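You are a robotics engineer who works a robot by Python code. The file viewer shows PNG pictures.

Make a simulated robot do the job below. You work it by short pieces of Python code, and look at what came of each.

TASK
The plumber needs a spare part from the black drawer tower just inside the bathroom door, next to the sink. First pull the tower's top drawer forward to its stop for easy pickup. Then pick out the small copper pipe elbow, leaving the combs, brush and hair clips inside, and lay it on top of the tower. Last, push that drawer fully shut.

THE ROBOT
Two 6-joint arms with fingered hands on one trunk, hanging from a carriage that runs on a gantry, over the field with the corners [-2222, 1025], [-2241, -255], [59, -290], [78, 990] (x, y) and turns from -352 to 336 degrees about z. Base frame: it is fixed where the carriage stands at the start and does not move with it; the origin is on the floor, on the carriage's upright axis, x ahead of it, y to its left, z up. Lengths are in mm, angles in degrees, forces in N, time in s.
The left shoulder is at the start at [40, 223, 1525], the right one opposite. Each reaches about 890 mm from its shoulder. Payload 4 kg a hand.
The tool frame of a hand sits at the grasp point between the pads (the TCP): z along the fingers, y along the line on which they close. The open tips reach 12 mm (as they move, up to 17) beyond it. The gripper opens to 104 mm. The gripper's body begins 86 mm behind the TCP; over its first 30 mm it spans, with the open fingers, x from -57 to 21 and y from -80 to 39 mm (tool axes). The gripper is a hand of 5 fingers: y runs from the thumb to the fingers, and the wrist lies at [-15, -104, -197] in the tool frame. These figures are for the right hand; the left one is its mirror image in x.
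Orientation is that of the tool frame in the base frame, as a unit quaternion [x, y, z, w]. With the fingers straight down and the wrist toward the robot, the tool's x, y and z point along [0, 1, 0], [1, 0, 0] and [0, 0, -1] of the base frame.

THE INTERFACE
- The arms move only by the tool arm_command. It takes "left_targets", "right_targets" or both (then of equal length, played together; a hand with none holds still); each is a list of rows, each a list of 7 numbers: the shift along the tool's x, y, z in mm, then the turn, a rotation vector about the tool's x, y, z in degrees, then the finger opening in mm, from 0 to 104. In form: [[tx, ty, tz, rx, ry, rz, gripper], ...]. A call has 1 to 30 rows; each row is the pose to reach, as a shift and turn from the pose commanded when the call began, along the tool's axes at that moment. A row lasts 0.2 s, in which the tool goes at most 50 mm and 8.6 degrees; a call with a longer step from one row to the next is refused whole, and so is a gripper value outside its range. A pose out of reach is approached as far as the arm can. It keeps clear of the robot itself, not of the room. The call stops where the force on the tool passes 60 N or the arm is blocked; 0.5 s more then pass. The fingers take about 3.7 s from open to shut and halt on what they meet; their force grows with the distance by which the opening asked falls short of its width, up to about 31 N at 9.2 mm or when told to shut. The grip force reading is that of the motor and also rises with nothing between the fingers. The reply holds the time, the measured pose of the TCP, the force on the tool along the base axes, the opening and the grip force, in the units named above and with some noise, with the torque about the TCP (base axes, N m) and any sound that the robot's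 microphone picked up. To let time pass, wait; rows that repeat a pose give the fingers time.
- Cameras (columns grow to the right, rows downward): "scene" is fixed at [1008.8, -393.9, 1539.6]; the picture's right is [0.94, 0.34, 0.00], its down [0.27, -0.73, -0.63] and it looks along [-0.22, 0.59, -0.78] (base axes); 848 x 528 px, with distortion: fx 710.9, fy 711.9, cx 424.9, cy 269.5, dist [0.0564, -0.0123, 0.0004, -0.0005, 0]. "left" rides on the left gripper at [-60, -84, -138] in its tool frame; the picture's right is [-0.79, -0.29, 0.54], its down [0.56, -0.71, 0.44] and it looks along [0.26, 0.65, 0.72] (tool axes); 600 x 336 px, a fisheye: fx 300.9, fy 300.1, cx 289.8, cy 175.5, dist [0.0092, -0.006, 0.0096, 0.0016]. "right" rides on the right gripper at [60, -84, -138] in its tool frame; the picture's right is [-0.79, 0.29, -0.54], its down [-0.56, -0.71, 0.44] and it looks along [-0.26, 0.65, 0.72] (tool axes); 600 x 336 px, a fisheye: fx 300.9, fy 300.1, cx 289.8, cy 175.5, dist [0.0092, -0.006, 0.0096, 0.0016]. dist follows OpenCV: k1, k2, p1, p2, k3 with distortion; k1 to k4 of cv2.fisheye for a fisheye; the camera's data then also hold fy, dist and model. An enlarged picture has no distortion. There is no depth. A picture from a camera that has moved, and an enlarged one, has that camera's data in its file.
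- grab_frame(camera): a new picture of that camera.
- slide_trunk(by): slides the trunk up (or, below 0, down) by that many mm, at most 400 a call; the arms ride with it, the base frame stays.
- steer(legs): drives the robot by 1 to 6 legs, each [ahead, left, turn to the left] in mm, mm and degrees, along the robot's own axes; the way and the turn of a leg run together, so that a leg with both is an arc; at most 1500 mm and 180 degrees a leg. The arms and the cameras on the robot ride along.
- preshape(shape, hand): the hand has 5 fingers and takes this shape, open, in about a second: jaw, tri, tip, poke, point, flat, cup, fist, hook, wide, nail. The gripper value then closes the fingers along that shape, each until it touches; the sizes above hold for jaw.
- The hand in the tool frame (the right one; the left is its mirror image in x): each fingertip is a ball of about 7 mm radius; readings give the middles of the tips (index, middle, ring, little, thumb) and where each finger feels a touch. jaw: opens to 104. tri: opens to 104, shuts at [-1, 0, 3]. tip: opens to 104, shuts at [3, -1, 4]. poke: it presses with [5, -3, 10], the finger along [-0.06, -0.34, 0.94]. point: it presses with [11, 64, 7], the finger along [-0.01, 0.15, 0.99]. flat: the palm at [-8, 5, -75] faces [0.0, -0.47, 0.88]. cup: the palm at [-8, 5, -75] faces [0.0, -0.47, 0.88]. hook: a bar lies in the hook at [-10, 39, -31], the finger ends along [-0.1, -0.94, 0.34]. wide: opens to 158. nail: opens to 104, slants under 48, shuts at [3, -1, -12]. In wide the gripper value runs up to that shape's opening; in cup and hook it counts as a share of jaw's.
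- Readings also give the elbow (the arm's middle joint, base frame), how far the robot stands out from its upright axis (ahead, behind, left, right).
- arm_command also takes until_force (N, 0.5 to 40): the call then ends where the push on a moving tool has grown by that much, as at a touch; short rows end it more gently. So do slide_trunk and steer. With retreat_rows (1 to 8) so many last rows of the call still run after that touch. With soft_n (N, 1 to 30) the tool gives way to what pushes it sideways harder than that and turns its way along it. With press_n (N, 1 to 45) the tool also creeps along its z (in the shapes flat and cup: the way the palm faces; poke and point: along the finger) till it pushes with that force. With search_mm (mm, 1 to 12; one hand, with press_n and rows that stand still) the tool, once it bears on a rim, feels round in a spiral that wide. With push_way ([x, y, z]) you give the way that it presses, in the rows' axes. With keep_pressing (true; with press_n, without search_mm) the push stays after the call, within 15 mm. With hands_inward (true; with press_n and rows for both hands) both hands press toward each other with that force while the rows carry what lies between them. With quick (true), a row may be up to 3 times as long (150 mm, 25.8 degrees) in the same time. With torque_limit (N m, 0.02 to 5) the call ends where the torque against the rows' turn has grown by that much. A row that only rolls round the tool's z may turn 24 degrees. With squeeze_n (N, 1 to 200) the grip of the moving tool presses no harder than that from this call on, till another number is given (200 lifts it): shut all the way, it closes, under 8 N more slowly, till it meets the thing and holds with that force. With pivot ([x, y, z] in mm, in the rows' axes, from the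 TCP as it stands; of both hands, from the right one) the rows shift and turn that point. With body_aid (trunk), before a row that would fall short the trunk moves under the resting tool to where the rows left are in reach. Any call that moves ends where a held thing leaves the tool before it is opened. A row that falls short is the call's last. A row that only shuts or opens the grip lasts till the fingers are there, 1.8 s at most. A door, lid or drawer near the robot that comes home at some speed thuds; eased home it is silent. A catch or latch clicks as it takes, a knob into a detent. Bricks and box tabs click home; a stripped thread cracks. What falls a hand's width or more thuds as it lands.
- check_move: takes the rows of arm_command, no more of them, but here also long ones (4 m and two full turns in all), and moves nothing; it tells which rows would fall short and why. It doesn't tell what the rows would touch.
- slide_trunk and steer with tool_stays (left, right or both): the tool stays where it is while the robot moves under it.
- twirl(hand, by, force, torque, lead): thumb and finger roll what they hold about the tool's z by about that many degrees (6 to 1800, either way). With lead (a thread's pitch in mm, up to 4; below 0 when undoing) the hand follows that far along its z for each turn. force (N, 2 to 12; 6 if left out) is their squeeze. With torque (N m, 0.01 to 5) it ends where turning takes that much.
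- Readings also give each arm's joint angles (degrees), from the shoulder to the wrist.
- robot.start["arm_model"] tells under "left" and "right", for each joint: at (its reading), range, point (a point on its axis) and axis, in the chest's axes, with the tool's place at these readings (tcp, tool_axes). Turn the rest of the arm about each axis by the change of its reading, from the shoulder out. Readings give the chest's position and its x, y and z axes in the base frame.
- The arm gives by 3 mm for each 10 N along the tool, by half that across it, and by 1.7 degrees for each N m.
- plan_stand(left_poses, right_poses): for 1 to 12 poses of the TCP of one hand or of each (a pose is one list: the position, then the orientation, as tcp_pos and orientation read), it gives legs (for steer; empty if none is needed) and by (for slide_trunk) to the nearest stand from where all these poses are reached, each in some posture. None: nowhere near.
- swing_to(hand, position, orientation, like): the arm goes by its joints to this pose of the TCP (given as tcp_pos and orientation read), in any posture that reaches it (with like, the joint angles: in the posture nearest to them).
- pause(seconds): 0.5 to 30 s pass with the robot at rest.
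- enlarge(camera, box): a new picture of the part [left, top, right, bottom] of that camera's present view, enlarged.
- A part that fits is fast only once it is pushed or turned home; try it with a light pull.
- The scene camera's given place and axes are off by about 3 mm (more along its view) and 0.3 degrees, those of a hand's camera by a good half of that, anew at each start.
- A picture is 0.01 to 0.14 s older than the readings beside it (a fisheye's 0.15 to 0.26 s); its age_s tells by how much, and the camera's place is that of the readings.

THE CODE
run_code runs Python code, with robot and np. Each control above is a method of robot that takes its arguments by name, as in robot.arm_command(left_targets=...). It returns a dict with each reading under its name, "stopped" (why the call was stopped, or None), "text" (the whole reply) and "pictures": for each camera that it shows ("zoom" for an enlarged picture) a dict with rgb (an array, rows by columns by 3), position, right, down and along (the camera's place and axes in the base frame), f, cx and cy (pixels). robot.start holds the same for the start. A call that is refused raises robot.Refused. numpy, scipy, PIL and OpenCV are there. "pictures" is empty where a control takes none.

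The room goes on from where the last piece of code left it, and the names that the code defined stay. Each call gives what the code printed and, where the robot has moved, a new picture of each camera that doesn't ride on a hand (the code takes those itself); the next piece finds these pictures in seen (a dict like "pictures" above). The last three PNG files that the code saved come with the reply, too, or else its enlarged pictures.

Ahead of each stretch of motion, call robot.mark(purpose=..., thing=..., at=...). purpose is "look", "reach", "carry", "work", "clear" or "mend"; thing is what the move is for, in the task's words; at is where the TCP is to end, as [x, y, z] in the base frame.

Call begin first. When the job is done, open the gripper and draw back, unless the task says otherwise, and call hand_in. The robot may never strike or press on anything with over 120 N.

Request:
begin()

```text
The code runs in /workdir/runs/start0.
t: 0.0
left_tcp_pos: [284.2, 311.0, 1044.0]
left_orientation: [0.707, 0.707, -0.001, 0.0]
left_force: [-0.5, 0.4, 0.3]
left_moment: [-0.04, 0.01, 0.02]
left_width: 103.5
left_finger_force: 0.0
left_shape: jaw
left_fingertips: [[-10.3, 58.2, 2.4], [10.1, 58.8, 3.9], [31.4, 59.5, 0.1], [54.6, 55.5, -18.4], [0.4, -59.4, 2.6]]
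left_joint angles: [-37.5, 15.7, 0.0, 132.3, 4.9, -57.3, 12.5]
left_elbow: [-137.2, 316.8, 1243.6]
right_tcp_pos: [607.4, -141.9, 959.1]
right_orientation: [0.707, 0.707, 0.0, 0.0]
right_force: [0.1, 0.2, 0.1]
right_moment: [0.0, -0.03, -0.02]
right_width: 103.6
right_finger_force: 0.0
right_shape: jaw
right_fingertips: [[10.9, 58.1, 2.7], [-10.1, 59.3, 3.9], [-30.4, 59.0, -0.3], [-54.6, 55.2, -17.7], [0.2, -58.9, 1.9]]
right_joint angles: [22.5, -13.8, 0.0, 57.5, -19.3, -44.3, 10.6]
right_elbow: [200.9, -138.9, 1228.8]
trunk travel left (down, up): [-778.0, 22.0]
robot x, y, heading: [0.1, -0.4, 0.1]
stands out: [682.0, 206.0, 378.0, 290.0]
chest position: [-0.4, 0.2, 1526.0]
chest axes: [[1.0, 0.0, 0.0], [0.0, 1.0, 0.0], [0.0, 0.0, 1.0]]
at 0 s; pictures: scene
```

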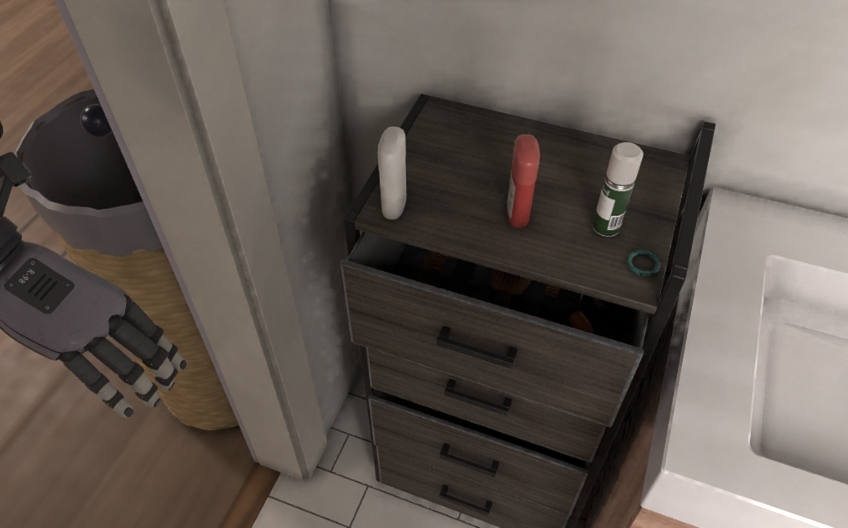

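```python
import numpy as np, json
from PIL import Image
print({k:(v if k not in('pictures','text') else None) for k,v in robot.start.items()})
print([m for m in dir(robot) if not m.startswith('_')])
P={}
for c in ['scene','left','right']:
    r=robot.grab_frame(camera=c)
    p=r['pictures'][c]; P[c]=p
    print(c,{k:v for k,v in p.items() if k!='rgb'})
    im=Image.fromarray(p['rgb']); im=im.resize((im.width*2,im.height*2),Image.LANCZOS); im.save(f'{c}0.png')
```

```text
{'stopped': None, 'text': None, 't': 0.0, 'left_tcp_pos': [284.2, 311.0, 1044.0], 'left_orientation': [0.707, 0.707, -0.001, 0.0], 'left_force': [-0.5, 0.4, 0.3], 'left_moment': [-0.04, 0.01, 0.02], 'left_width': 103.5, 'left_finger_force': 0.0, 'left_shape': 'jaw', 'left_fingertips': [[-10.3, 58.2, 2.4], [10.1, 58.8, 3.9], [31.4, 59.5, 0.1], [54.6, 55.5, -18.4], [0.4, -59.4, 2.6]], 'left_joint angles': [-37.5, 15.7, 0.0, 132.3, 4.9, -57.3, 12.5], 'left_elbow': [-137.2, 316.8, 1243.6], 'right_tcp_pos': [607.4, -141.9, 959.1], 'right_orientation': [0.707, 0.707, 0.0, 0.0], 'right_force': [0.1, 0.2, 0.1], 'right_moment': [0.0, -0.03, -0.02], 'right_width': 103.6, 'right_finger_force': 0.0, 'right_shape': 'jaw', 'right_fingertips': [[10.9, 58.1, 2.7], [-10.1, 59.3, 3.9], [-30.4, 59.0, -0.3], [-54.6, 55.2, -17.7], [0.2, -58.9, 1.9]], 'right_joint angles': [22.5, -13.8, 0.0, 57.5, -19.3, -44.3, 10.6], 'right_elbow': [200.9, -138.9, 1228.8], 'trunk travel left (down, up)': [-778.0, 22.0], 'robot x, y, heading': [0.1, -0.4, 0.1], 'stands out': [682.0, 206.0, 378.0, 290.0], 'chest position': [-0.4, 0.2, 1526.0], 'chest axes': [[1.0, 0.0, 0.0], [0.0, 1.0, 0.0], [0.0, 0.0, 1.0]], 'pictures': None, 'arm_model': {'left': {'at': [-37.48, 15.67, 0.0, 132.28, 4.93, -57.34, 12.46], 'range': [[-66.0, 170.0], [-23.0, 147.0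], [0.0, 0.0], [2.0, 144.0], [-164.0, 164.0], [-115.0, 115.0], [-172.0, 172.0]], 'point': [[40.0, 152.4, 0.0], [40.0, 223.0, 0.0], [-20.5, 250.9, -78.9], [-137.6, 315.9, -281.3], [-37.6, 304.0, -304.5], [179.3, 327.0, -283.0], [212.4, 327.0, -326.9]], 'axis': [[0.0, -1.0, 0.0], [0.7936, 0.0, -0.6084], [0.0, 0.0, 0.0], [-0.1643, -0.9628, -0.2144], [-0.9813, 0.1817, -0.0638], [-0.1724, -0.9764, -0.1299], [-0.6018, 0.0, 0.7986]], 'slides': [False, False, False, False, False, False, False], 'tcp': [283.8, 312.0, -480.3], 'tool_axes': [[0.0, 1.0, 0.0], [1.0, 0.0, 0.0], [0.0, 0.0, -1.0]]}, 'right': {'at': [22.53, -13.83, 0.0, 57.51, -19.35, -44.29, 10.59], 'range': [[-66.0, 170.0], [-23.0, 147.0], [0.0, 0.0], [2.0, 144.0], [-164.0, 164.0], [-115.0, 115.0], [-172.0, 172.0]], 'point': [[40.0, -152.3, 0.0], [40.0, -223.0, 0.0], [78.4, -198.3, -92.6], [196.0, -140.7, -297.0], [287.2, -122.0, -341.9], [502.0, -156.5, -368.3], [535.1, -156.5, -412.2]], 'axis': [[0.0, -1.0, 0.0], [-0.9237, 0.0, -0.3831], [0.0, 0.0, 0.0], [0.0916, -0.971, -0.2208], [0.979, 0.1284, -0.1586], [0.1468, -0.983, 0.1105], [0.6018, 0.0001, -0.7986]], 'slides': [False, False, False, False, False, False, False], 'tcp': [606.5, -141.5, -565.5], 'tool_axes': [[-0.0001, 1.0, 0.0], [1.0, 0.0001, 0.0], [0.0, 0.0, -1.0]]}}}
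['Refused', 'start']
scene {'position': array([1008.8, -393.9, 1539.6]), 'right': array([0.9395, 0.3425, 0.    ]), 'down': array([ 0.2655, -0.7284, -0.6316]), 'along': array([-0.2163,  0.5934, -0.7753]), 'f': 710.9, 'cx': 424.9, 'cy': 269.5, 'fy': 711.9, 'dist': array([ 0.0564, -0.0123,  0.0004, -0.0005,  0.    ]), 'model': 'radial', 'age_s': 0.115}
left {'position': array([ 200.3,  251.7, 1183.4]), 'right': array([-0.2908, -0.7877, -0.5431]), 'down': array([-0.7054,  0.56  , -0.4345]), 'along': array([ 0.6463,  0.2567, -0.7186]), 'f': 300.9, 'cx': 289.8, 'cy': 175.5, 'fy': 300.1, 'dist': array([ 0.0092, -0.006 ,  0.0096,  0.0016]), 'model': 'fisheye', 'age_s': 0.259}
right {'position': array([ 523.2,  -80.6, 1097.1]), 'right': array([ 0.289 , -0.7888,  0.5424]), 'down': array([-0.7046, -0.5589, -0.4373]), 'along': array([ 0.6481, -0.2559, -0.7173]), 'f': 300.9, 'cx': 289.8, 'cy': 175.5, 'fy': 300.1, 'dist': array([ 0.0092, -0.006 ,  0.0096,  0.0016]), 'model': 'fisheye', 'age_s': 0.2}
at 0 s; pictures: scene0.png, left0.png, right0.png
```

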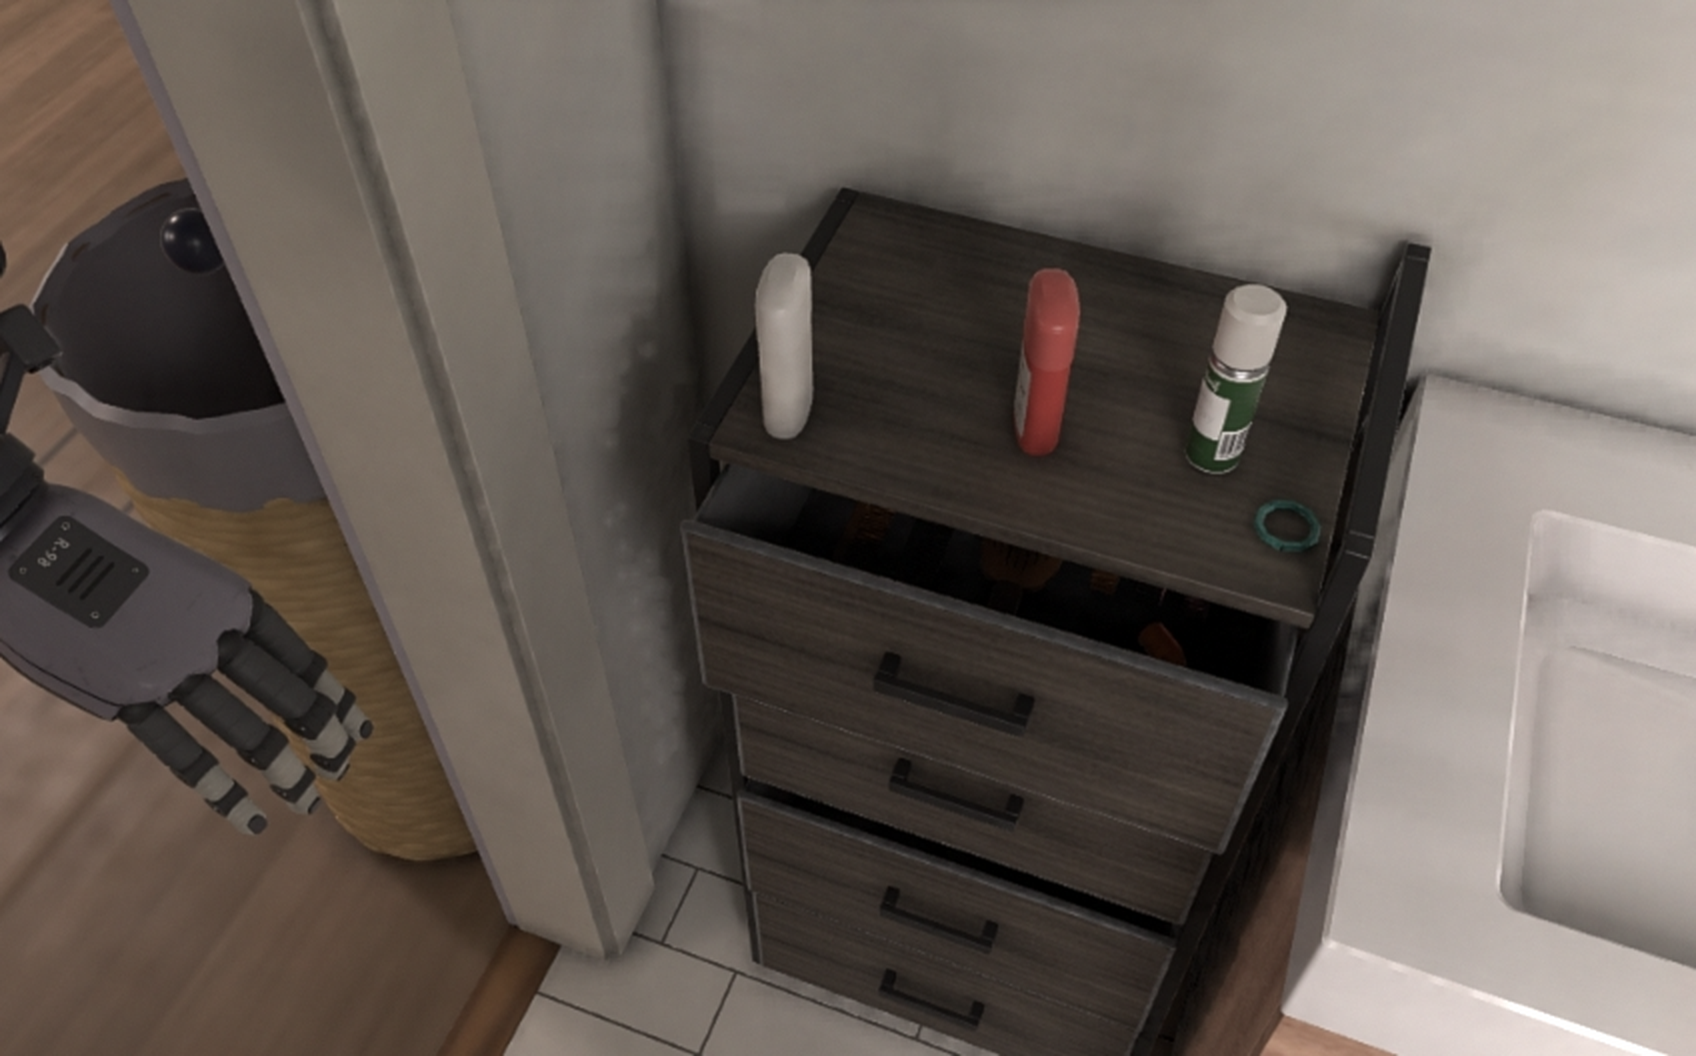

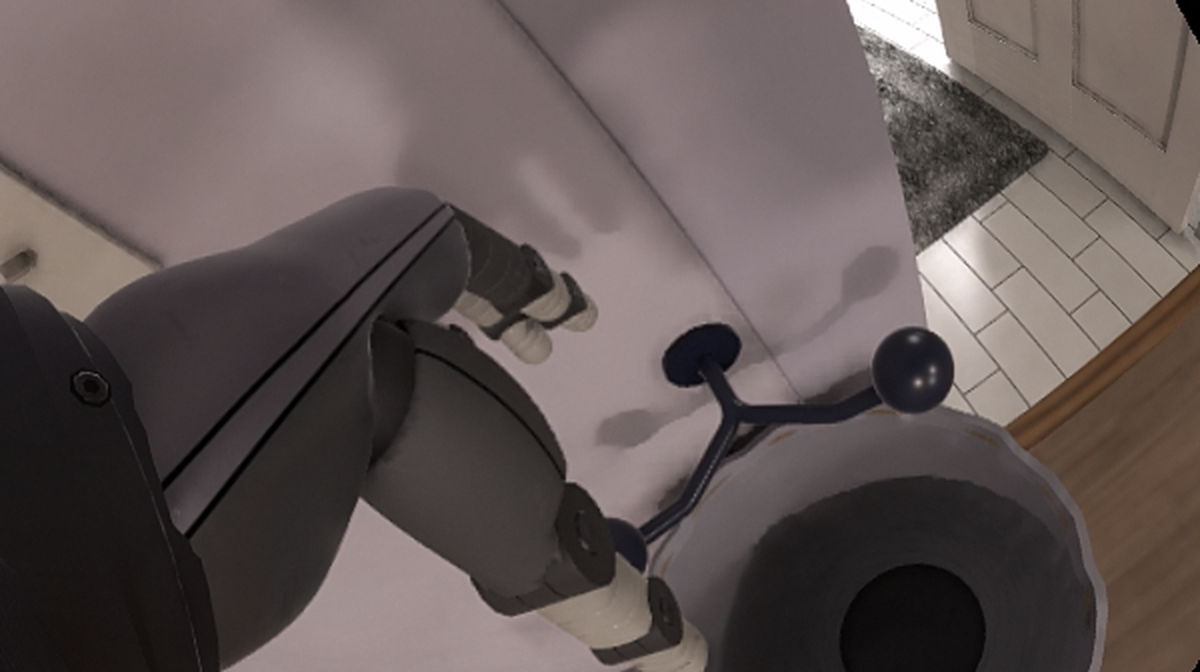

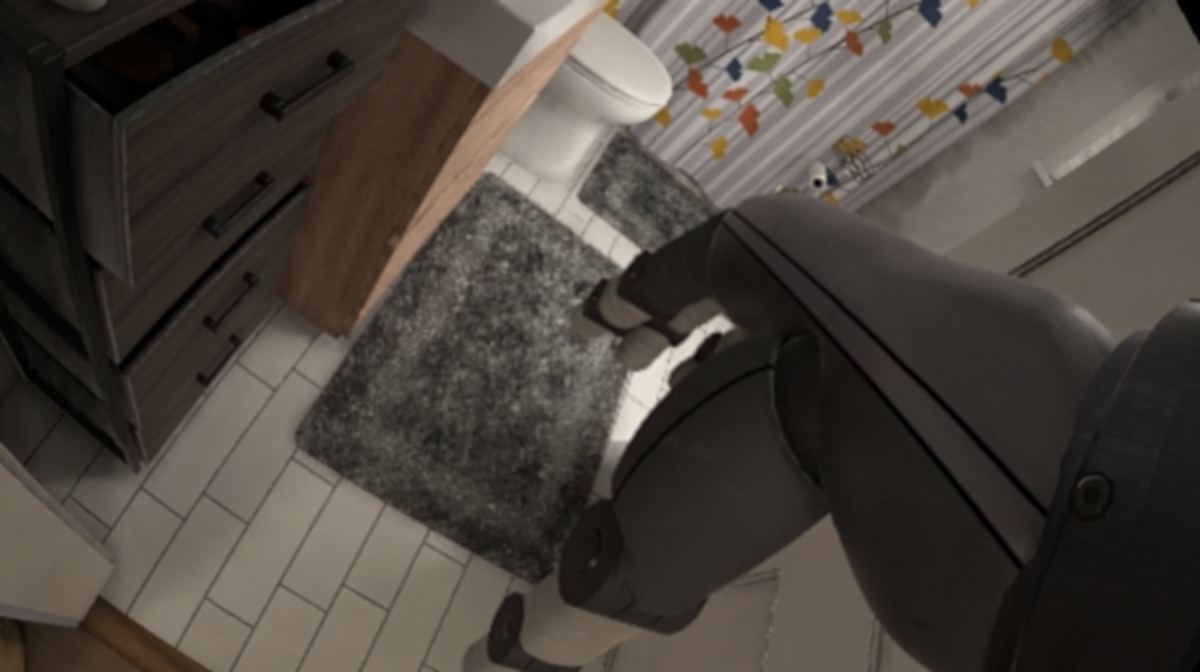

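```python
import cv2
def ray(p,u,v):
    K=np.array([[p['f'],0,p['cx']],[0,p.get('fy',p['f']),p['cy']],[0,0,1.]])
    pt=np.array([[[u,v]]],float)
    m=p.get('model')
    if m=='fisheye':
        x,y=cv2.fisheye.undistortPoints(pt,K,np.array(p['dist'],float).reshape(4,1))[0,0]
    elif m=='radial':
        x,y=cv2.undistortPoints(pt,K,np.array(p['dist'],float))[0,0]
    else:
        x,y=(u-p['cx'])/p['f'],(v-p['cy'])/p.get('fy',p['f'])
    d=x*np.array(p['right'])+y*np.array(p['down'])+np.array(p['along'])
    return np.array(p['position'],float),d/np.linalg.norm(d)
def proj(p,X):
    X=np.atleast_2d(np.array(X,float))-np.array(p['position'])
    c=np.stack([X@np.array(p['right']),X@np.array(p['down']),X@np.array(p['along'])],1)
    K=np.array([[p['f'],0,p['cx']],[0,p.get('fy',p['f']),p['cy']],[0,0,1.]])
    m=p.get('model')
    if m=='fisheye':
        return cv2.fisheye.projectPoints(c.reshape(-1,1,3),np.zeros(3),np.zeros(3),K,np.array(p['dist'],float).reshape(4,1))[0].reshape(-1,2)
    d=np.array(p['dist'],float) if m=='radial' else np.zeros(5)
    return cv2.projectPoints(c.reshape(-1,1,3),np.zeros(3),np.zeros(3),K,d)[0].reshape(-1,2)
def tri(*rays):
    A=np.zeros((3,3));b=np.zeros(3)
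    for o,d in rays:
        M=np.eye(3)-np.outer(d,d);A+=M;b+=M@o
    X=np.linalg.solve(A,b)
    return X.round(1),[round(float(np.linalg.norm(np.cross(X-o,d))),1) for o,d in rays]
def onplane(r,axis,val):
    o,d=r; return (o+d*(val-o[axis])/d[axis]).round(1)
def save(p,name,gamma=1.0,scale=1):
    a=p['rgb'] if isinstance(p,dict) else p
    a=(255*(a/255.)**gamma).clip(0,255).astype(np.uint8)
    im=Image.fromarray(a)
    if scale!=1: im=im.resize((int(im.width*scale),int(im.height*scale)),Image.LANCZOS)
    im.save(name)
def zoom(cam,box,name,gamma=1.0,scale=1):
    p=robot.enlarge(camera=cam,box=box)['pictures']['zoom']
    save(p,name,gamma,scale)
    print(name,p['rgb'].shape,{k:v for k,v in p.items() if k!='rgb'})
    return p
Z1=zoom('scene',[330,210,670,440],'z1.png',0.5)
Z2=zoom('right',[0,0,240,200],'z2.png',0.5)
Z3=zoom('scene',[400,235,620,345],'z3.png',0.4)
```

```text
z1.png (527, 848, 3) {'position': array([1008.8, -393.9, 1539.6]), 'right': array([0.9395, 0.3425, 0.    ]), 'down': array([ 0.2655, -0.7284, -0.6316]), 'along': array([-0.2163,  0.5934, -0.7753]), 'f': 1635.5, 'cx': 252.7, 'cy': 136.6, 'age_s': 0.115}
z2.png (600, 600, 3) {'position': array([ 523.2,  -80.6, 1097.1]), 'right': array([ 0.289 , -0.7888,  0.5424]), 'down': array([-0.7046, -0.5589, -0.4373]), 'along': array([ 0.6481, -0.2559, -0.7173]), 'f': 395.3, 'cx': 666.1, 'cy': 478.6, 'age_s': 0.2}
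z3.png (527, 848, 3) {'position': array([1008.8, -393.9, 1539.6]), 'right': array([0.9395, 0.3425, 0.    ]), 'down': array([ 0.2655, -0.7284, -0.6316]), 'along': array([-0.2163,  0.5934, -0.7753]), 'f': 2750.0, 'cx': 96.0, 'cy': 184.3, 'age_s': 0.115}
at 0 s; pictures: z1.png, z2.png, z3.png
```

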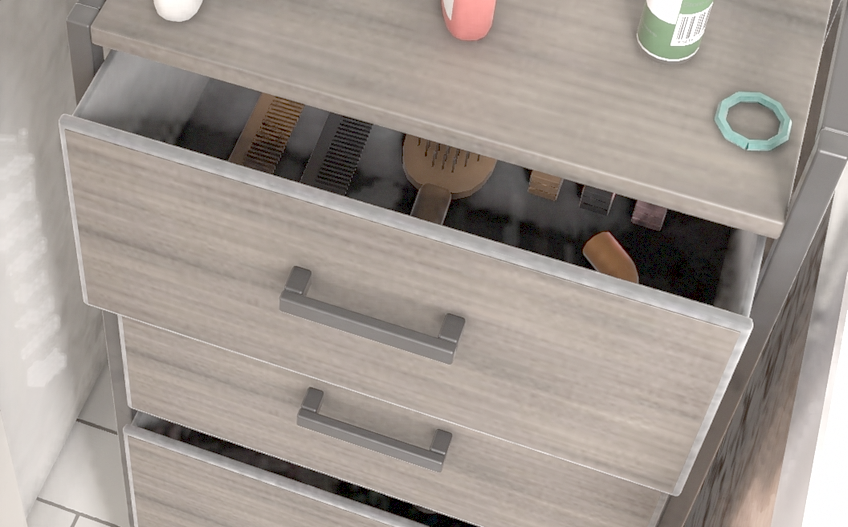

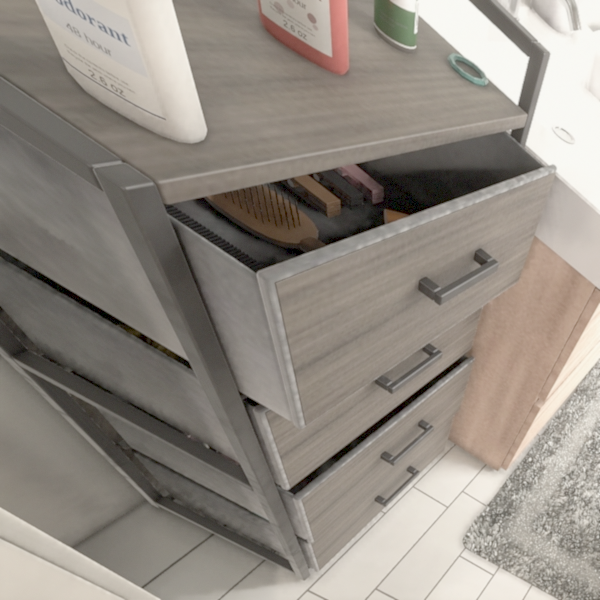

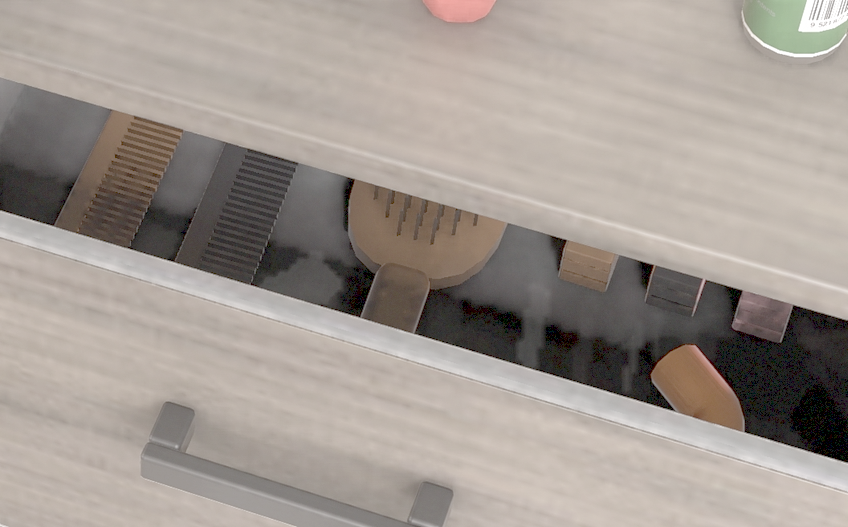

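```python
pairs={'dr TL':((60,122),(268,279)),'dr TR':((752,326),(556,169)),'dr BL':((85,303),(303,426)),
'h L topfront':((281,294),(440,295)),'h R topfront':((453,349),(497,263)),'h L botfront':((280,309),(440,304)),
'h L post top at face':((294,266),(419,280)),'h R post top at face':((465,318),(481,249)),
'top FL':((92,29),(160,183)),'top FR':((783,224),(527,114)),'ring':((753,120),(468,69)),
'h2 L':((298,412),(389,388)),'h2 R':((444,459),(441,352)),
'clip pink':((648,222),(378,196)),'clip brown':((544,192),(334,208)),'brush neck':((436,187),(306,243))}
for k,(a,b) in pairs.items(): print(k,tri(ray(Z1,*a),ray(Z2,*b)))
S=P['scene'];R=P['right']
for k,uv in {'jamb floor a':(510,925),'jamb floor b':(610,960),'jamb floor c':(652,888),'wall floor':(700,785),'tower foot':(757,962),'thresh':(560,945)}.items():
    print(k,onplane(ray(S,uv[0]/2,uv[1]/2),2,0))
for k,uv in {'jamb floor':(112,565),'jamb2':(78,625),'tower foot':(138,470),'sink foot':(345,337),'sinkfoot2':(280,298)}.items():
    print(k,onplane(ray(R,uv[0]/2,uv[1]/2),2,0))
L=P['left']
for k,uv in {'door bottom a':(948,60),'door bottom b':(1182,238),'thr':(1200,268),'thr2':(1005,428)}.items():
    print(k,onplane(ray(L,uv[0]/2,uv[1]/2),2,0))
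Z4=zoom('right',[100,0,200,80],'z4.png',0.5)
Z5=zoom('scene',[420,310,530,380],'z5.png',0.5)
Z6=zoom('right',[0,0,600,336],'z6.png',0.6,1.5)
```

```text
dr TL (array([704.4, 125.4, 830.4]), [3.0, 3.0])
dr TR (array([1093.8,  122.7,  828.1]), [1.7, 1.7])
dr BL (array([705.9, 124.4, 649.8]), [4.5, 4.5])
h L topfront (array([847.2,  99.1, 765.8]), [2.7, 2.7])
h R topfront (array([948.4,  98.4, 763.3]), [2.2, 2.2])
h L botfront (array([847.6,  97.3, 754.2]), [3.3, 3.3])
h L post top at face (array([847.5, 121.1, 764.9]), [3.3, 3.3])
h R post top at face (array([949.2, 119.9, 764.3]), [2.4, 2.4])
top FL (array([702.7, 177.9, 853.8]), [3.0, 3.0])
top FR (array([1095.7,  174.1,  853.8]), [2.9, 2.9])
ring (array([1069.2,  235.2,  858.1]), [2.8, 2.8])
h2 L (array([847.5, 143.4, 561.5]), [4.0, 4.0])
h2 R (array([950.3, 141.4, 561.8]), [2.7, 2.7])
clip pink (array([1035.4,  306.7,  659.3]), [4.4, 4.4])
clip brown (array([964.1, 307.3, 660.5]), [5.0, 5.0])
brush neck (array([894.4, 284.8, 657.5]), [1.9, 1.9])
jamb floor a [409.9 121.2   0. ]
jamb floor b [535.  122.3   0. ]
jamb floor c [542.3 216.2   0. ]
wall floor [539.9 358.2   0. ]
tower foot [690.6 175.8   0. ]
thresh [474.3 119.1   0. ]
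jamb floor [535.4 136.2   0. ]
jamb2 [415.7 133.8   0. ]
tower foot [699.3 189.6   0. ]
sink foot [1168.9   15.6    0. ]
sinkfoot2 [1155.3  176.     0. ]
door bottom a [1357.6 -686.8    0. ]
door bottom b [ 533.  -676.1    0. ]
thr [ 457.1 -648.9    0. ]
thr2 [473.3 -60.3   0. ]
z4.png (600, 600, 3) {'position': array([ 523.2,  -80.6, 1097.1]), 'right': array([ 0.289 , -0.7888,  0.5424]), 'down': array([-0.7046, -0.5589, -0.4373]), 'along': array([ 0.6481, -0.2559, -0.7173]), 'f': 1147.8, 'cx': 964.9, 'cy': 942.1, 'age_s': 0.2}
z5.png (527, 848, 3) {'position': array([1008.8, -393.9, 1539.6]), 'right': array([0.9395, 0.3425, 0.    ]), 'down': array([ 0.2655, -0.7284, -0.6316]), 'along': array([-0.2163,  0.5934, -0.7753]), 'f': 5363.9, 'cx': 46.6, 'cy': -304.7, 'age_s': 0.115}
z6.png (600, 600, 3) {'position': array([ 523.2,  -80.6, 1097.1]), 'right': array([ 0.289 , -0.7888,  0.5424]), 'down': array([-0.7046, -0.5589, -0.4373]), 'along': array([ 0.6481, -0.2559, -0.7173]), 'f': 139.9, 'cx': 299.8, 'cy': 299.8, 'age_s': 0.2}
at 0 s; pictures: z4.png, z5.png, z6.png
```

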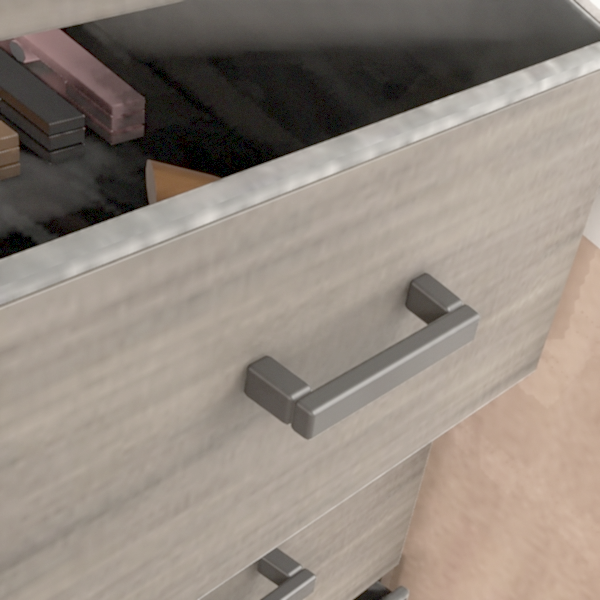

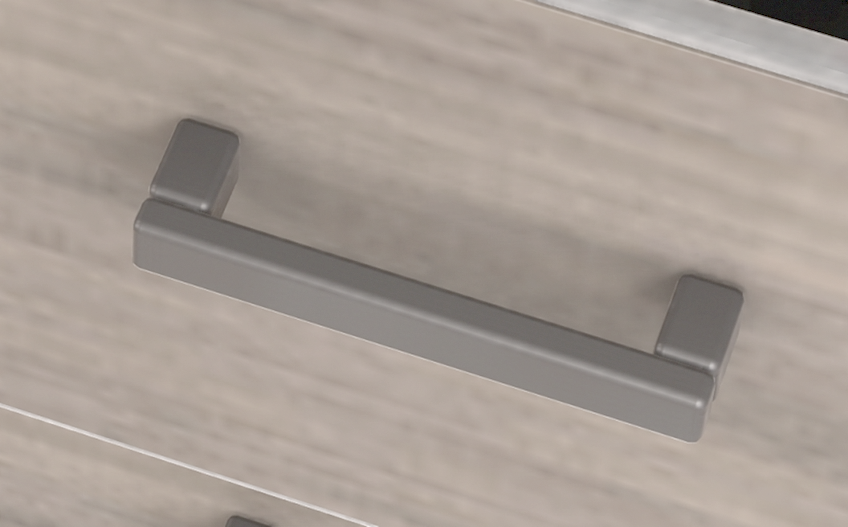

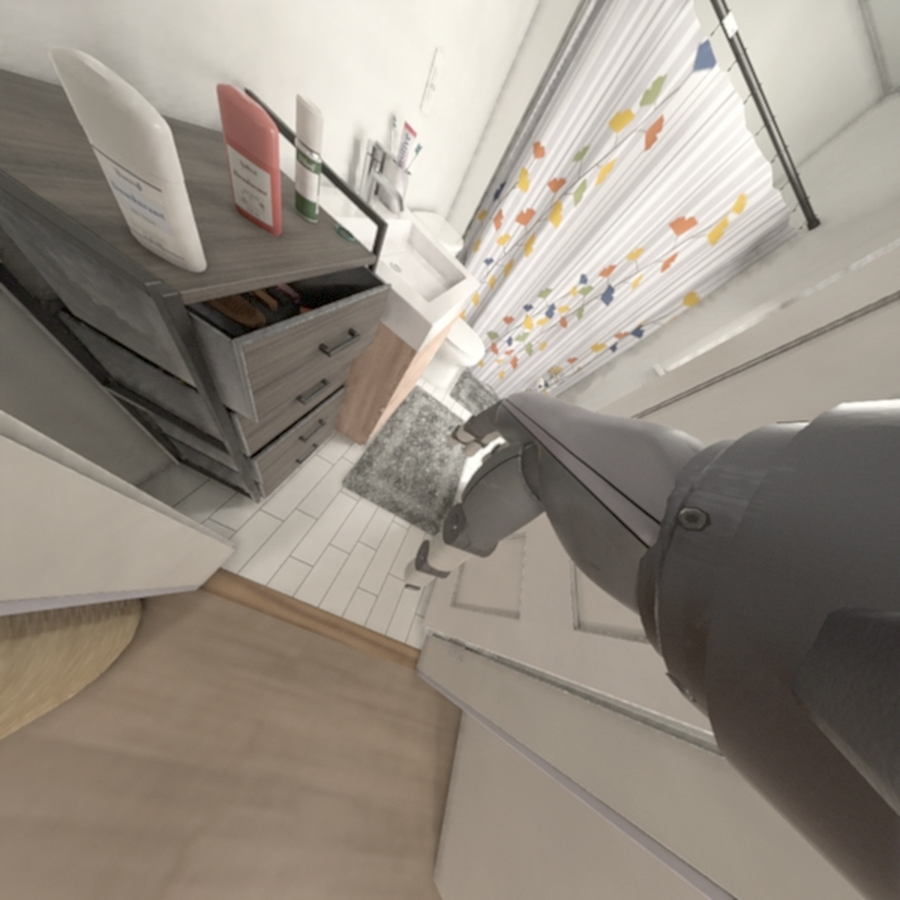

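```python
Z7=zoom('left',[0,0,600,336],'z7.png',0.7,1.7)
Z8=zoom('scene',[0,0,848,528],'z8.png',0.7,1.5)
print(robot.plan_stand(right_poses=[[898,100,760,0,0.7071,0.7071,0],[898,-90,760,0,0.7071,0.7071,0],[1020,90,660,0.5,0.866,0,0],[840,230,870,0.5,0.866,0,0]])['text'])
```

```text
z7.png (600, 600, 3) {'position': array([ 200.3,  251.7, 1183.4]), 'right': array([-0.2908, -0.7877, -0.5431]), 'down': array([-0.7054,  0.56  , -0.4345]), 'along': array([ 0.6463,  0.2567, -0.7186]), 'f': 139.9, 'cx': 299.8, 'cy': 299.8, 'age_s': 0.259}
z8.png (527, 848, 3) {'position': array([1008.8, -393.9, 1539.6]), 'right': array([0.9395, 0.3425, 0.    ]), 'down': array([ 0.2655, -0.7284, -0.6316]), 'along': array([-0.2163,  0.5934, -0.7753]), 'f': 715.5, 'cx': 424.4, 'cy': 268.8, 'age_s': 0.115}
legs: None
by: None
at 0 s; pictures: scene, z7.png, z8.png
```

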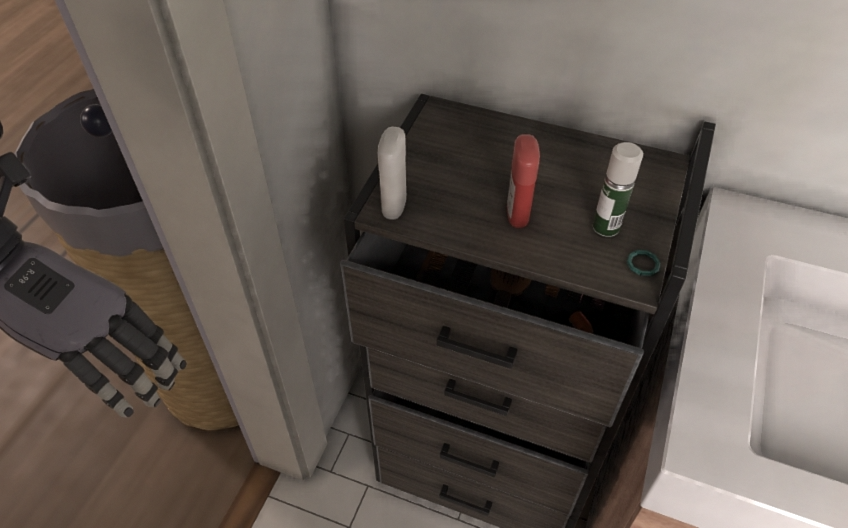

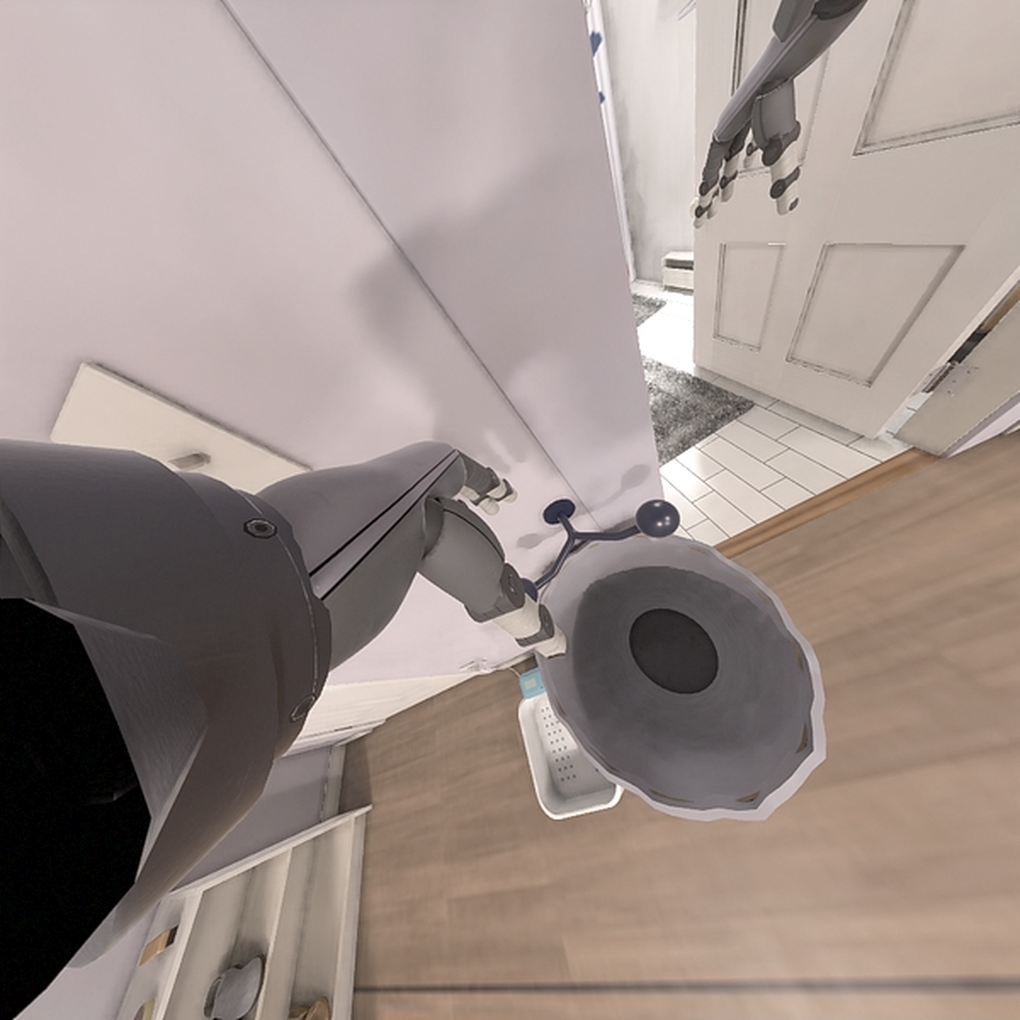

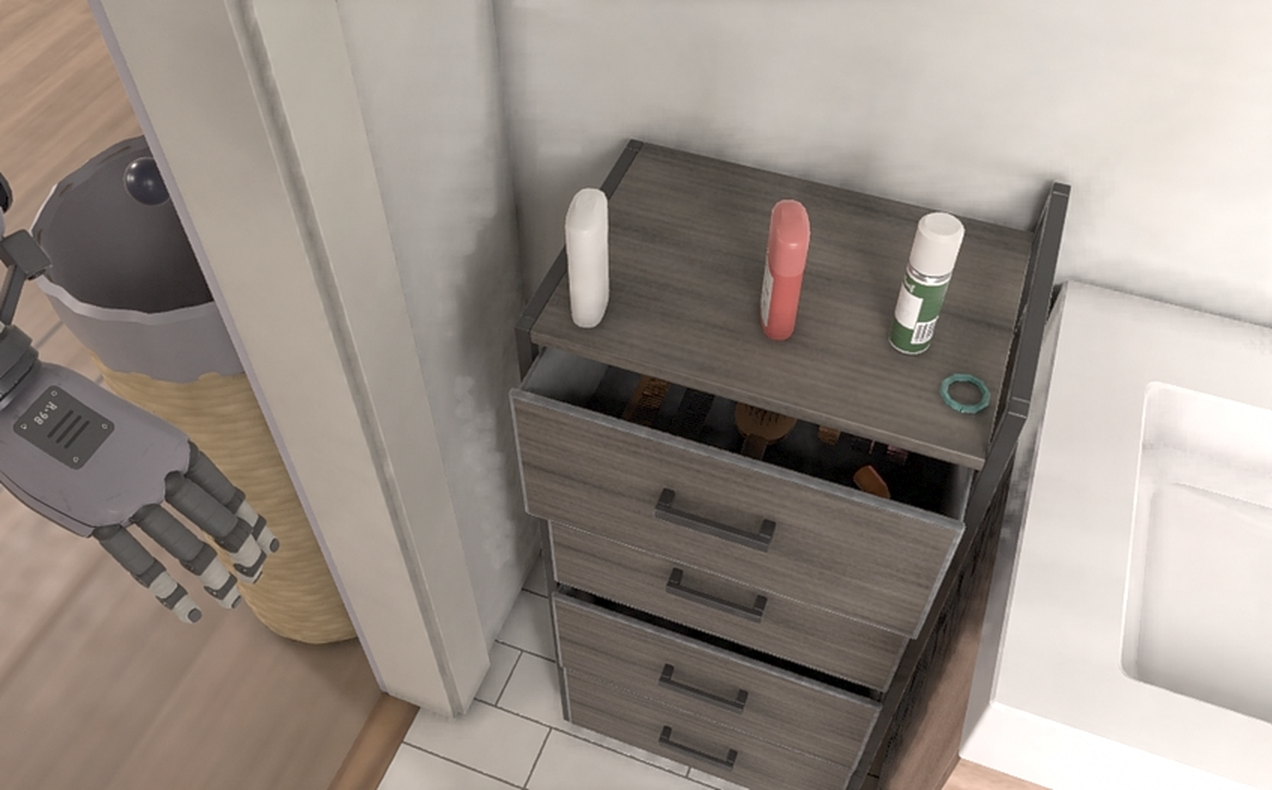

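```python
from scipy.spatial.transform import Rotation as Rot, Slerp
from scipy.optimize import least_squares
AM=robot.start['arm_model']
def rv(a,t):
    a=np.array(a,float);a/=np.linalg.norm(a);K=np.array([[0,-a[2],a[1]],[a[2],0,-a[0]],[-a[1],a[0],0]]);t=np.radians(t)
    return np.eye(3)+np.sin(t)*K+(1-np.cos(t))*K@K
IDX=[0,1,3,4,5,6]
def fk(q,hand='right'):
    m=AM[hand];R_=np.eye(3);t=np.zeros(3);pts=[]
    for k,i in enumerate(IDX):
        p=np.array(m['point'][i]);pts.append(R_@p+t)
        Ri=rv(m['axis'][i],q[k]-m['at'][i])
        t=t+R_@(p-Ri@p);R_=R_@Ri
    return R_@np.array(m['tcp'])+t,R_@np.array(m['tool_axes']).T,np.array(pts)
def Rz(a): return rv([0,0,1],a)
def fkw(q,st,hand='right'):
    p,R_,pts=fk(q,hand);C=Rz(st[3]);c=np.array(st[:3],float)
    return C@p+c,C@R_,pts@C.T+c
LO=np.array([AM['right']['range'][i][0] for i in IDX]);HI=np.array([AM['right']['range'][i][1] for i in IDX])
def ik(p,R_,st,q0,hand='right'):
    def f(q):
        a,B,_=fkw(q,st,hand)
        return np.r_[a-p,200*Rot.from_matrix(B@R_.T).as_rotvec()]
    s=least_squares(f,np.clip(q0,LO+.01,HI-.01),bounds=(LO,HI),max_nfev=60)
    return s.x,float(np.linalg.norm(s.fun))
def Rdown(yaw,tilt=0,roll=0):
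    # yaw: direction of tool y in plan; tilt: fingers lean forward (toward tool y); roll about tool y
    B=np.array([[0,1,0],[1,0,0],[0,0,-1.]]).T
    return Rz(yaw)@rv([0,-1,0],tilt)@B@rv([0,1,0],roll)
q0=np.array(robot.start['right_joint angles'])[IDX]
print(fkw(q0,[0,0,1526,0]))
print(Rdown(90,90).round(2))
print('elbow end',tri(ray(Z3,672,360),ray(Z4,150,180)))
for k,a,b in [('white base front',(785/2,436/2),(200,140)),('red base front',(1038/2,454/2),(343,72)),('can base',(1213/2,455/2),(396,35))]:
    print(k,tri(ray(S,*a),ray(Z2,*b)),onplane(ray(S,*a),2,853))
for k,a,b in [('white top',(786/2,278/2),(112/1.5,82/1.5)),('red top',(1054/2,290/2),(250/1.5,100/1.5)),('can top',(1255/2,303/2),(308/1.5,100/1.5)),('rail front',(1358/2,543/2),(383/1.5,224/1.5))]:
    print(k,tri(ray(S,*a),ray(Z6,*b)))
print('sink corner',tri(ray(S,1327/2,942/2),ray(R,533/2,28/2)),tri(ray(S,1283/2,1010/2),ray(R,493/2,88/2)))
print('top back',onplane(ray(S,860/2,195/2),2,853),onplane(ray(S,1375/2,310/2),2,853))
print('hook ball',tri(ray(S,195/2,240/2),ray(L,912/2,368/2)))
```

```text
(array([ 606.11537666, -141.72971861,  960.02545722]), array([[ 3.59582985e-04,  9.99999464e-01, -9.76516806e-04],
       [ 9.99999846e-01, -3.59159126e-04,  4.34192124e-04],
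       [ 4.33841166e-04, -9.76672784e-04, -9.99999429e-01]]), array([[  40.        , -152.3       , 1526.        ],
       [  40.        , -223.        , 1526.        ],
       [ 195.86094014, -140.87494804, 1228.87858848],
       [ 287.03282133, -122.21217001, 1183.90605468],
       [ 501.80111213, -156.76735873, 1157.32090471],
       [ 534.85822453, -156.76349331, 1113.38860106]]))
[[-1.  0.  0.]
 [ 0.  0.  1.]
 [ 0.  1. -0.]]
elbow end (array([1005.9,  274.2,  664.7]), [3.6, 3.6])
white base front (array([746.8, 200.4, 855. ]), [2.1, 2.1]) [746.9 199.4 853. ]
red base front (array([907.9, 243.1, 854.9]), [2.8, 2.8]) [908.4 241.1 853. ]
can base (array([1015. ,  277.5,  858.7]), [3.0, 3.0]) [1015.6  279.   853. ]
white top (array([741.8, 224.4, 968.9]), [2.1, 2.1])
red top (array([899. , 264.1, 973.3]), [1.9, 1.9])
can top (array([1012.7,  279.3,  987.5]), [4.3, 4.3])
rail front (array([1104.3,  182.7,  911.5]), [0.2, 0.2])
sink corner (array([1142.4,    2.5,  796.8]), [3.5, 3.5]) (array([1141. ,    1.5,  701.8]), [4.0, 4.0])
top back [707.4 456.  853. ] [1096.   456.2  853. ]
hook ball (array([317. , 193.5, 899.6]), [3.0, 3.0])
at 0 s; pictures: none, as the robot has not moved
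```

```python
def boxes(yf):
    return {'wallL':([410,122,0],[542,2000,2100]),'wallR':([410,-3000,0],[542,-650,2100]),'door':([530,-720,0],[1360,-660,2000]),
    'tower':([688,176,0],[1112,460,853]),'rail':([1097,176,853],[1112,460,912]),'sink':([1140,0,0],[1750,470,797]),
    'dL':([708,yf,648],[714,176,826]),'dR':([1085,yf,648],[1091,176,826]),'dF':([704,yf,648],[1094,yf+10,830]),
    'white':([730,192,853],[758,256,972]),'red':([888,235,853],[918,298,976]),'can':([995,260,853],[1034,298,990])}
def dbox(pts,b):
    lo,hi=np.array(b[0]),np.array(b[1]);return np.linalg.norm(np.maximum(0,np.maximum(lo-pts,pts-hi)),axis=1)
def spheres(q,st):
    p,R_,J=fkw(q,st);out=[]
    def seg(a,b,r1,r2,n,name):
        for s in np.linspace(0,1,n): out.append((a+(b-a)*s,r1+(r2-r1)*s,name))
    seg(J[1],J[2],65,55,8,'upper');seg(J[2],J[3],55,50,3,'fore');seg(J[3],J[4],50,42,8,'fore');seg(J[4],J[5],42,38,3,'wrist')
    seg(J[5],p+R_@[-18,-5,-80],38,38,4,'palm')
    out.append((p+R_@[60,-84,-138],22,'cam'))
    return out
def clear(q,st,yf):
    s=spheres(q,st);pts=np.array([a[0] for a in s]);r=np.array([a[1] for a in s]);best=(1e9,)
    for k,b in boxes(yf).items():
        d=dbox(pts,b)-r;i=d.argmin()
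        if d[i]<best[0]:best=(round(float(d[i])),k,s[i][2])
    return best
seeds=[np.array(s,float) for s in ([30,30,50,0,-40,0],[40,50,40,60,-50,-40],[40,50,40,-60,-50,40],[40,50,40,-100,-70,90])]
def solve(p,R_,st,seedl=None):
    best=None
    for s in (seedl or seeds):
        q,e=ik(np.array(p,float),R_,st,s)
        if best is None or e<best[1]-0.5:best=(q,e)
        if e<0.5:break
    return best
poses={'grasp':([898,100,760],Rdown(85,70),122),'pulled':([896,-80,760],Rdown(85,70),-58),
 'pick':([1020,90,665],Rdown(20,5),-45),'above':([1010,80,870],Rdown(20,5),-45),'place':([810,225,865],Rdown(70,5),-45)}
import time;t0=time.time()
for h in (45,60,75):
  for y in (-100,0,80):
    for z in (950,1050):
        st=[55,y,z,h];print(st)
        for k,(p,R_,yf) in poses.items():
            q,e=solve(p,R_,st);print('   ',k,q.round(0),round(e),clear(q,st,yf))
print(time.time()-t0)
```

```text
[55, -100, 950, 45]
    grasp [ 62.  36.  20. 123. -72. -99.] 21 (64, 'dF', 'palm')
    pulled [ 55.  52.  18. 133. -87. -96.] 17 (61, 'dF', 'palm')
    pick [ 74.  18.  10.  -5. -34.  13.] 54 (-26, 'dL', 'fore')
    above [ 92.  18.  10.  -7. -52.   8.] 41 (100, 'dF', 'palm')
    place [ 82.   8.  41.  23. -86. -27.] 0 (18, 'white', 'palm')
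[55, -100, 1050, 45]
    grasp [  54.   35.   19.  128.  -68. -107.] 47 (66, 'dF', 'palm')
    pulled [  46.   49.   17.  137.  -83. -105.] 43 (58, 'dF', 'palm')
    pick [ 65.  17.  10.  -6. -25.  17.] 75 (-8, 'dF', 'fore')
    above [ 84.  19.  10.  -5. -46.  10.] 37 (104, 'dF', 'palm')
    place [ 70.   9.  47.  24. -80. -28.] 0 (18, 'white', 'palm')
[55, 0, 950, 45]
    grasp [ 59.  45.  19. 128. -81. -97.] 16 (62, 'dF', 'palm')
    pulled [ 49.  60.  16. 139. -92. -95.] 30 (57, 'dF', 'palm')
    pick [ 73.  25.  12.   6. -40.   1.] 29 (-22, 'dL', 'fore')
    above [ 94.  26.  11.  -1. -58.  -1.] 19 (89, 'wallL', 'upper')
    place [  69.   19.   68.   33. -100.  -23.] 0 (18, 'white', 'palm')
[55, 0, 1050, 45]
    grasp [  50.   43.   18.  133.  -77. -106.] 42 (61, 'dF', 'palm')
    pulled [  39.   56.   16.  144.  -88. -104.] 55 (51, 'dF', 'palm')
    pick [ 64.  24.  12.   8. -29.   3.] 48 (1, 'dL', 'fore')
    above [ 84.  27.  12.   3. -52.  -1.] 14 (89, 'wallL', 'upper')
    place [ 57.  19.  72.  35. -92. -25.] 0 (18, 'white', 'palm')
[55, 80, 950, 45]
    grasp [ 55.  52.  18. 133. -86. -96.] 19 (61, 'dF', 'palm')
    pulled [ 43.  66.  14. 145. -95. -95.] 47 (50, 'dF', 'palm')
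    pick [ 72.  32.  14.  14. -44.  -8.] 17 (-17, 'dL', 'fore')
    above [ 95.  33.  12.   3. -62.  -9.] 10 (51, 'wallL', 'upper')
    place [  62.   30.   80.   45. -105.  -20.] 0 (18, 'white', 'palm')
[55, 80, 1050, 45]
    grasp [  46.   49.   17.  137.  -83. -105.] 44 (58, 'dF', 'palm')
    pulled [  33.   62.   14.  150.  -91. -104.] 72 (42, 'dF', 'palm')
    pick [ 62.  31.  14.  18. -33.  -7.] 35 (5, 'dL', 'fore')
    above [ 84.  33.  13.  10. -56.  -9.] 3 (53, 'wallL', 'upper')
    place [ 49.  31.  83.  47. -94. -21.] 0 (18, 'white', 'palm')
[55, -100, 950, 60]
    grasp [  52.   55.   16.  139.  -80. -100.] 1 (62, 'dF', 'palm')
    pulled [ 34.  69.  12. 157. -94. -99.] 8 (61, 'dF', 'palm')
    pick [ 71.  36.  12.   6. -42.   8.] 19 (-22, 'dL', 'fore')
    above [ 95.  37.  10.  -5. -60.   3.] 10 (111, 'dF', 'palm')
    place [ 66.  30.  69.  34. -98. -17.] 0 (18, 'white', 'palm')
[55, -100, 1050, 60]
    grasp [  42.   51.   16.  146.  -76. -110.] 28 (63, 'dF', 'palm')
    pulled [  24.   63.   12.  163.  -90. -108.] 35 (57, 'dF', 'palm')
    pick [ 60.  34.  13.   8. -31.  12.] 38 (1, 'dL', 'fore')
    above [ 83.  37.  12.   1. -54.   4.] 4 (111, 'dR', 'palm')
    place [ 53.  32.  73.  38. -88. -16.] 0 (18, 'white', 'palm')
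[55, 0, 950, 60]
    grasp [ 44.  63.  14. 148. -88. -99.] 1 (62, 'dF', 'palm')
    pulled [ 9. 65. 13. -1. 97. 69.] 27 (57, 'dF', 'palm')
    pick [ 64.  45.  21.  19. -50.  -2.] 0 (-26, 'dL', 'fore')
    above [ 82.  47.  32.   9. -75.  -3.] 0 (73, 'wallL', 'upper')
    place [ 52.  48.  87.  55. -99.  -9.] 0 (18, 'white', 'palm')
[55, 0, 1050, 60]
    grasp [  34.   58.   14.  154.  -84. -109.] 28 (60, 'dF', 'palm')
    pulled [ 5. 58. 12. -1. 94. 61.] 53 (50, 'dF', 'palm')
    pick [ 56.  42.  15.  23. -35.  -1.] 16 (8, 'dL', 'fore')
    above [ 61.  49.  43.  21. -70.   3.] 0 (99, 'wallL', 'upper')
    place [ 36.  51.  90.  58. -84.  -8.] 0 (18, 'white', 'palm')
[55, 80, 950, 60]
    grasp [ 34.  69.  12. 157. -94. -99.] 9 (61, 'dF', 'palm')
    pulled [-15.  68.  19.  21.  97.  67.] 47 (49, 'dF', 'palm')
    pick [ 46.  55.  39.  35. -56.   0.] 0 (-37, 'dL', 'fore')
    above [ 73.  56.  42.  21. -80.  -5.] 0 (44, 'wallL', 'upper')
    place [ 33.  74.  95.  80. -82.  -3.] 0 (18, 'white', 'palm')
[55, 80, 1050, 60]
    grasp [  25.   64.   12.  163.  -90. -108.] 36 (57, 'dF', 'palm')
    pulled [-10.  60.  16.  13.  94.  60.] 72 (41, 'dF', 'palm')
    pick [ 51.  49.  18.  35. -38. -10.] 8 (11, 'dL', 'fore')
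    above [ 47.  61.  52.  37. -70.   5.] 0 (69, 'wallL', 'upper')
    place [  0.  91.  98.  93. -49.  -3.] 2 (19, 'white', 'palm')
[55, -100, 950, 75]
    grasp [ 0. 64. 31. 11. 75. 61.] 0 (62, 'dF', 'palm')
    pulled [-26.  68.  21.  35.  96.  62.] 8 (61, 'dF', 'palm')
    pick [ 47.  58.  32.  28. -53.  11.] 0 (-40, 'dL', 'fore')
    above [ 75.  59.  37.  12. -77.   3.] 0 (72, 'dF', 'fore')
    place [ 39.  69.  87.  65. -86.   1.] 0 (18, 'white', 'palm')
[55, -100, 1050, 75]
    grasp [15. 54. 12. -3. 83. 56.] 22 (62, 'dF', 'palm')
    pulled [-18.  59.  18.  25.  92.  56.] 35 (56, 'dF', 'palm')
    pick [ 47.  52.  16.  28. -35.   8.] 13 (5, 'dL', 'fore')
    above [ 44.  65.  49.  33. -68.  16.] 0 (97, 'dF', 'fore')
    place [ 12.  78.  90.  74. -60.   6.] 0 (18, 'white', 'palm')
[55, 0, 950, 75]
    grasp [-13.  67.  24.  23.  88.  62.] 0 (62, 'dF', 'palm')
    pulled [-47.  67.  22.  54. 102.  61.] 30 (54, 'dF', 'palm')
    pick [ -9.  82.  54.  69. -39.  29.] 0 (-8, 'dF', 'fore')
    above [ 32.  85.  54.  55. -73.  15.] 4 (76, 'dF', 'fore')
    place [ 23.  90.  82.  92. -79.  -4.] 39 (4, 'red', 'palm')
[55, 0, 1050, 75]
    grasp [-3. 57. 15. 12. 88. 57.] 26 (60, 'dF', 'palm')
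    pulled [-35.  59.  20.  40.  96.  55.] 56 (46, 'dF', 'palm')
    pick [ 25.  62.  29.  51. -39.   6.] 0 (5, 'dL', 'fore')
    above [  7.  87.  51.  71. -57.  20.] 17 (99, 'wallL', 'upper')
    place [  3.  92.  79. 101. -62. -10.] 53 (-8, 'red', 'palm')
[55, 80, 950, 75]
    grasp [-26.  68.  21.  35.  96.  62.] 9 (41, 'wallL', 'upper')
    pulled [-58.  64.  22.  63. 105.  61.] 54 (43, 'dF', 'palm')
    pick [-61. 102.  32. 163. -29. -19.] 11 (5, 'wallL', 'upper')
    above [ 52.  83.  40.  46. -78.  -3.] 15 (16, 'wallL', 'upper')
    place [ 28.  91.  70.  97. -91. -17.] 72 (-26, 'red', 'palm')
[55, 80, 1050, 75]
    grasp [-18.  59.  18.  26.  92.  56.] 36 (41, 'wallL', 'upper')
    pulled [-46.  57.  21.  49.  98.  54.] 80 (33, 'dF', 'palm')
    pick [ -2.  71.  37.  76. -32.   6.] 0 (24, 'wallL', 'upper')
    above [ 15.  87.  36.  78. -60.  -1.] 29 (21, 'wallL', 'upper')
    place [  0.  95.  61. 119. -73. -31.] 87 (-38, 'red', 'palm')
6.2182769775390625
at 0 s; pictures: none, as the robot has not moved
```

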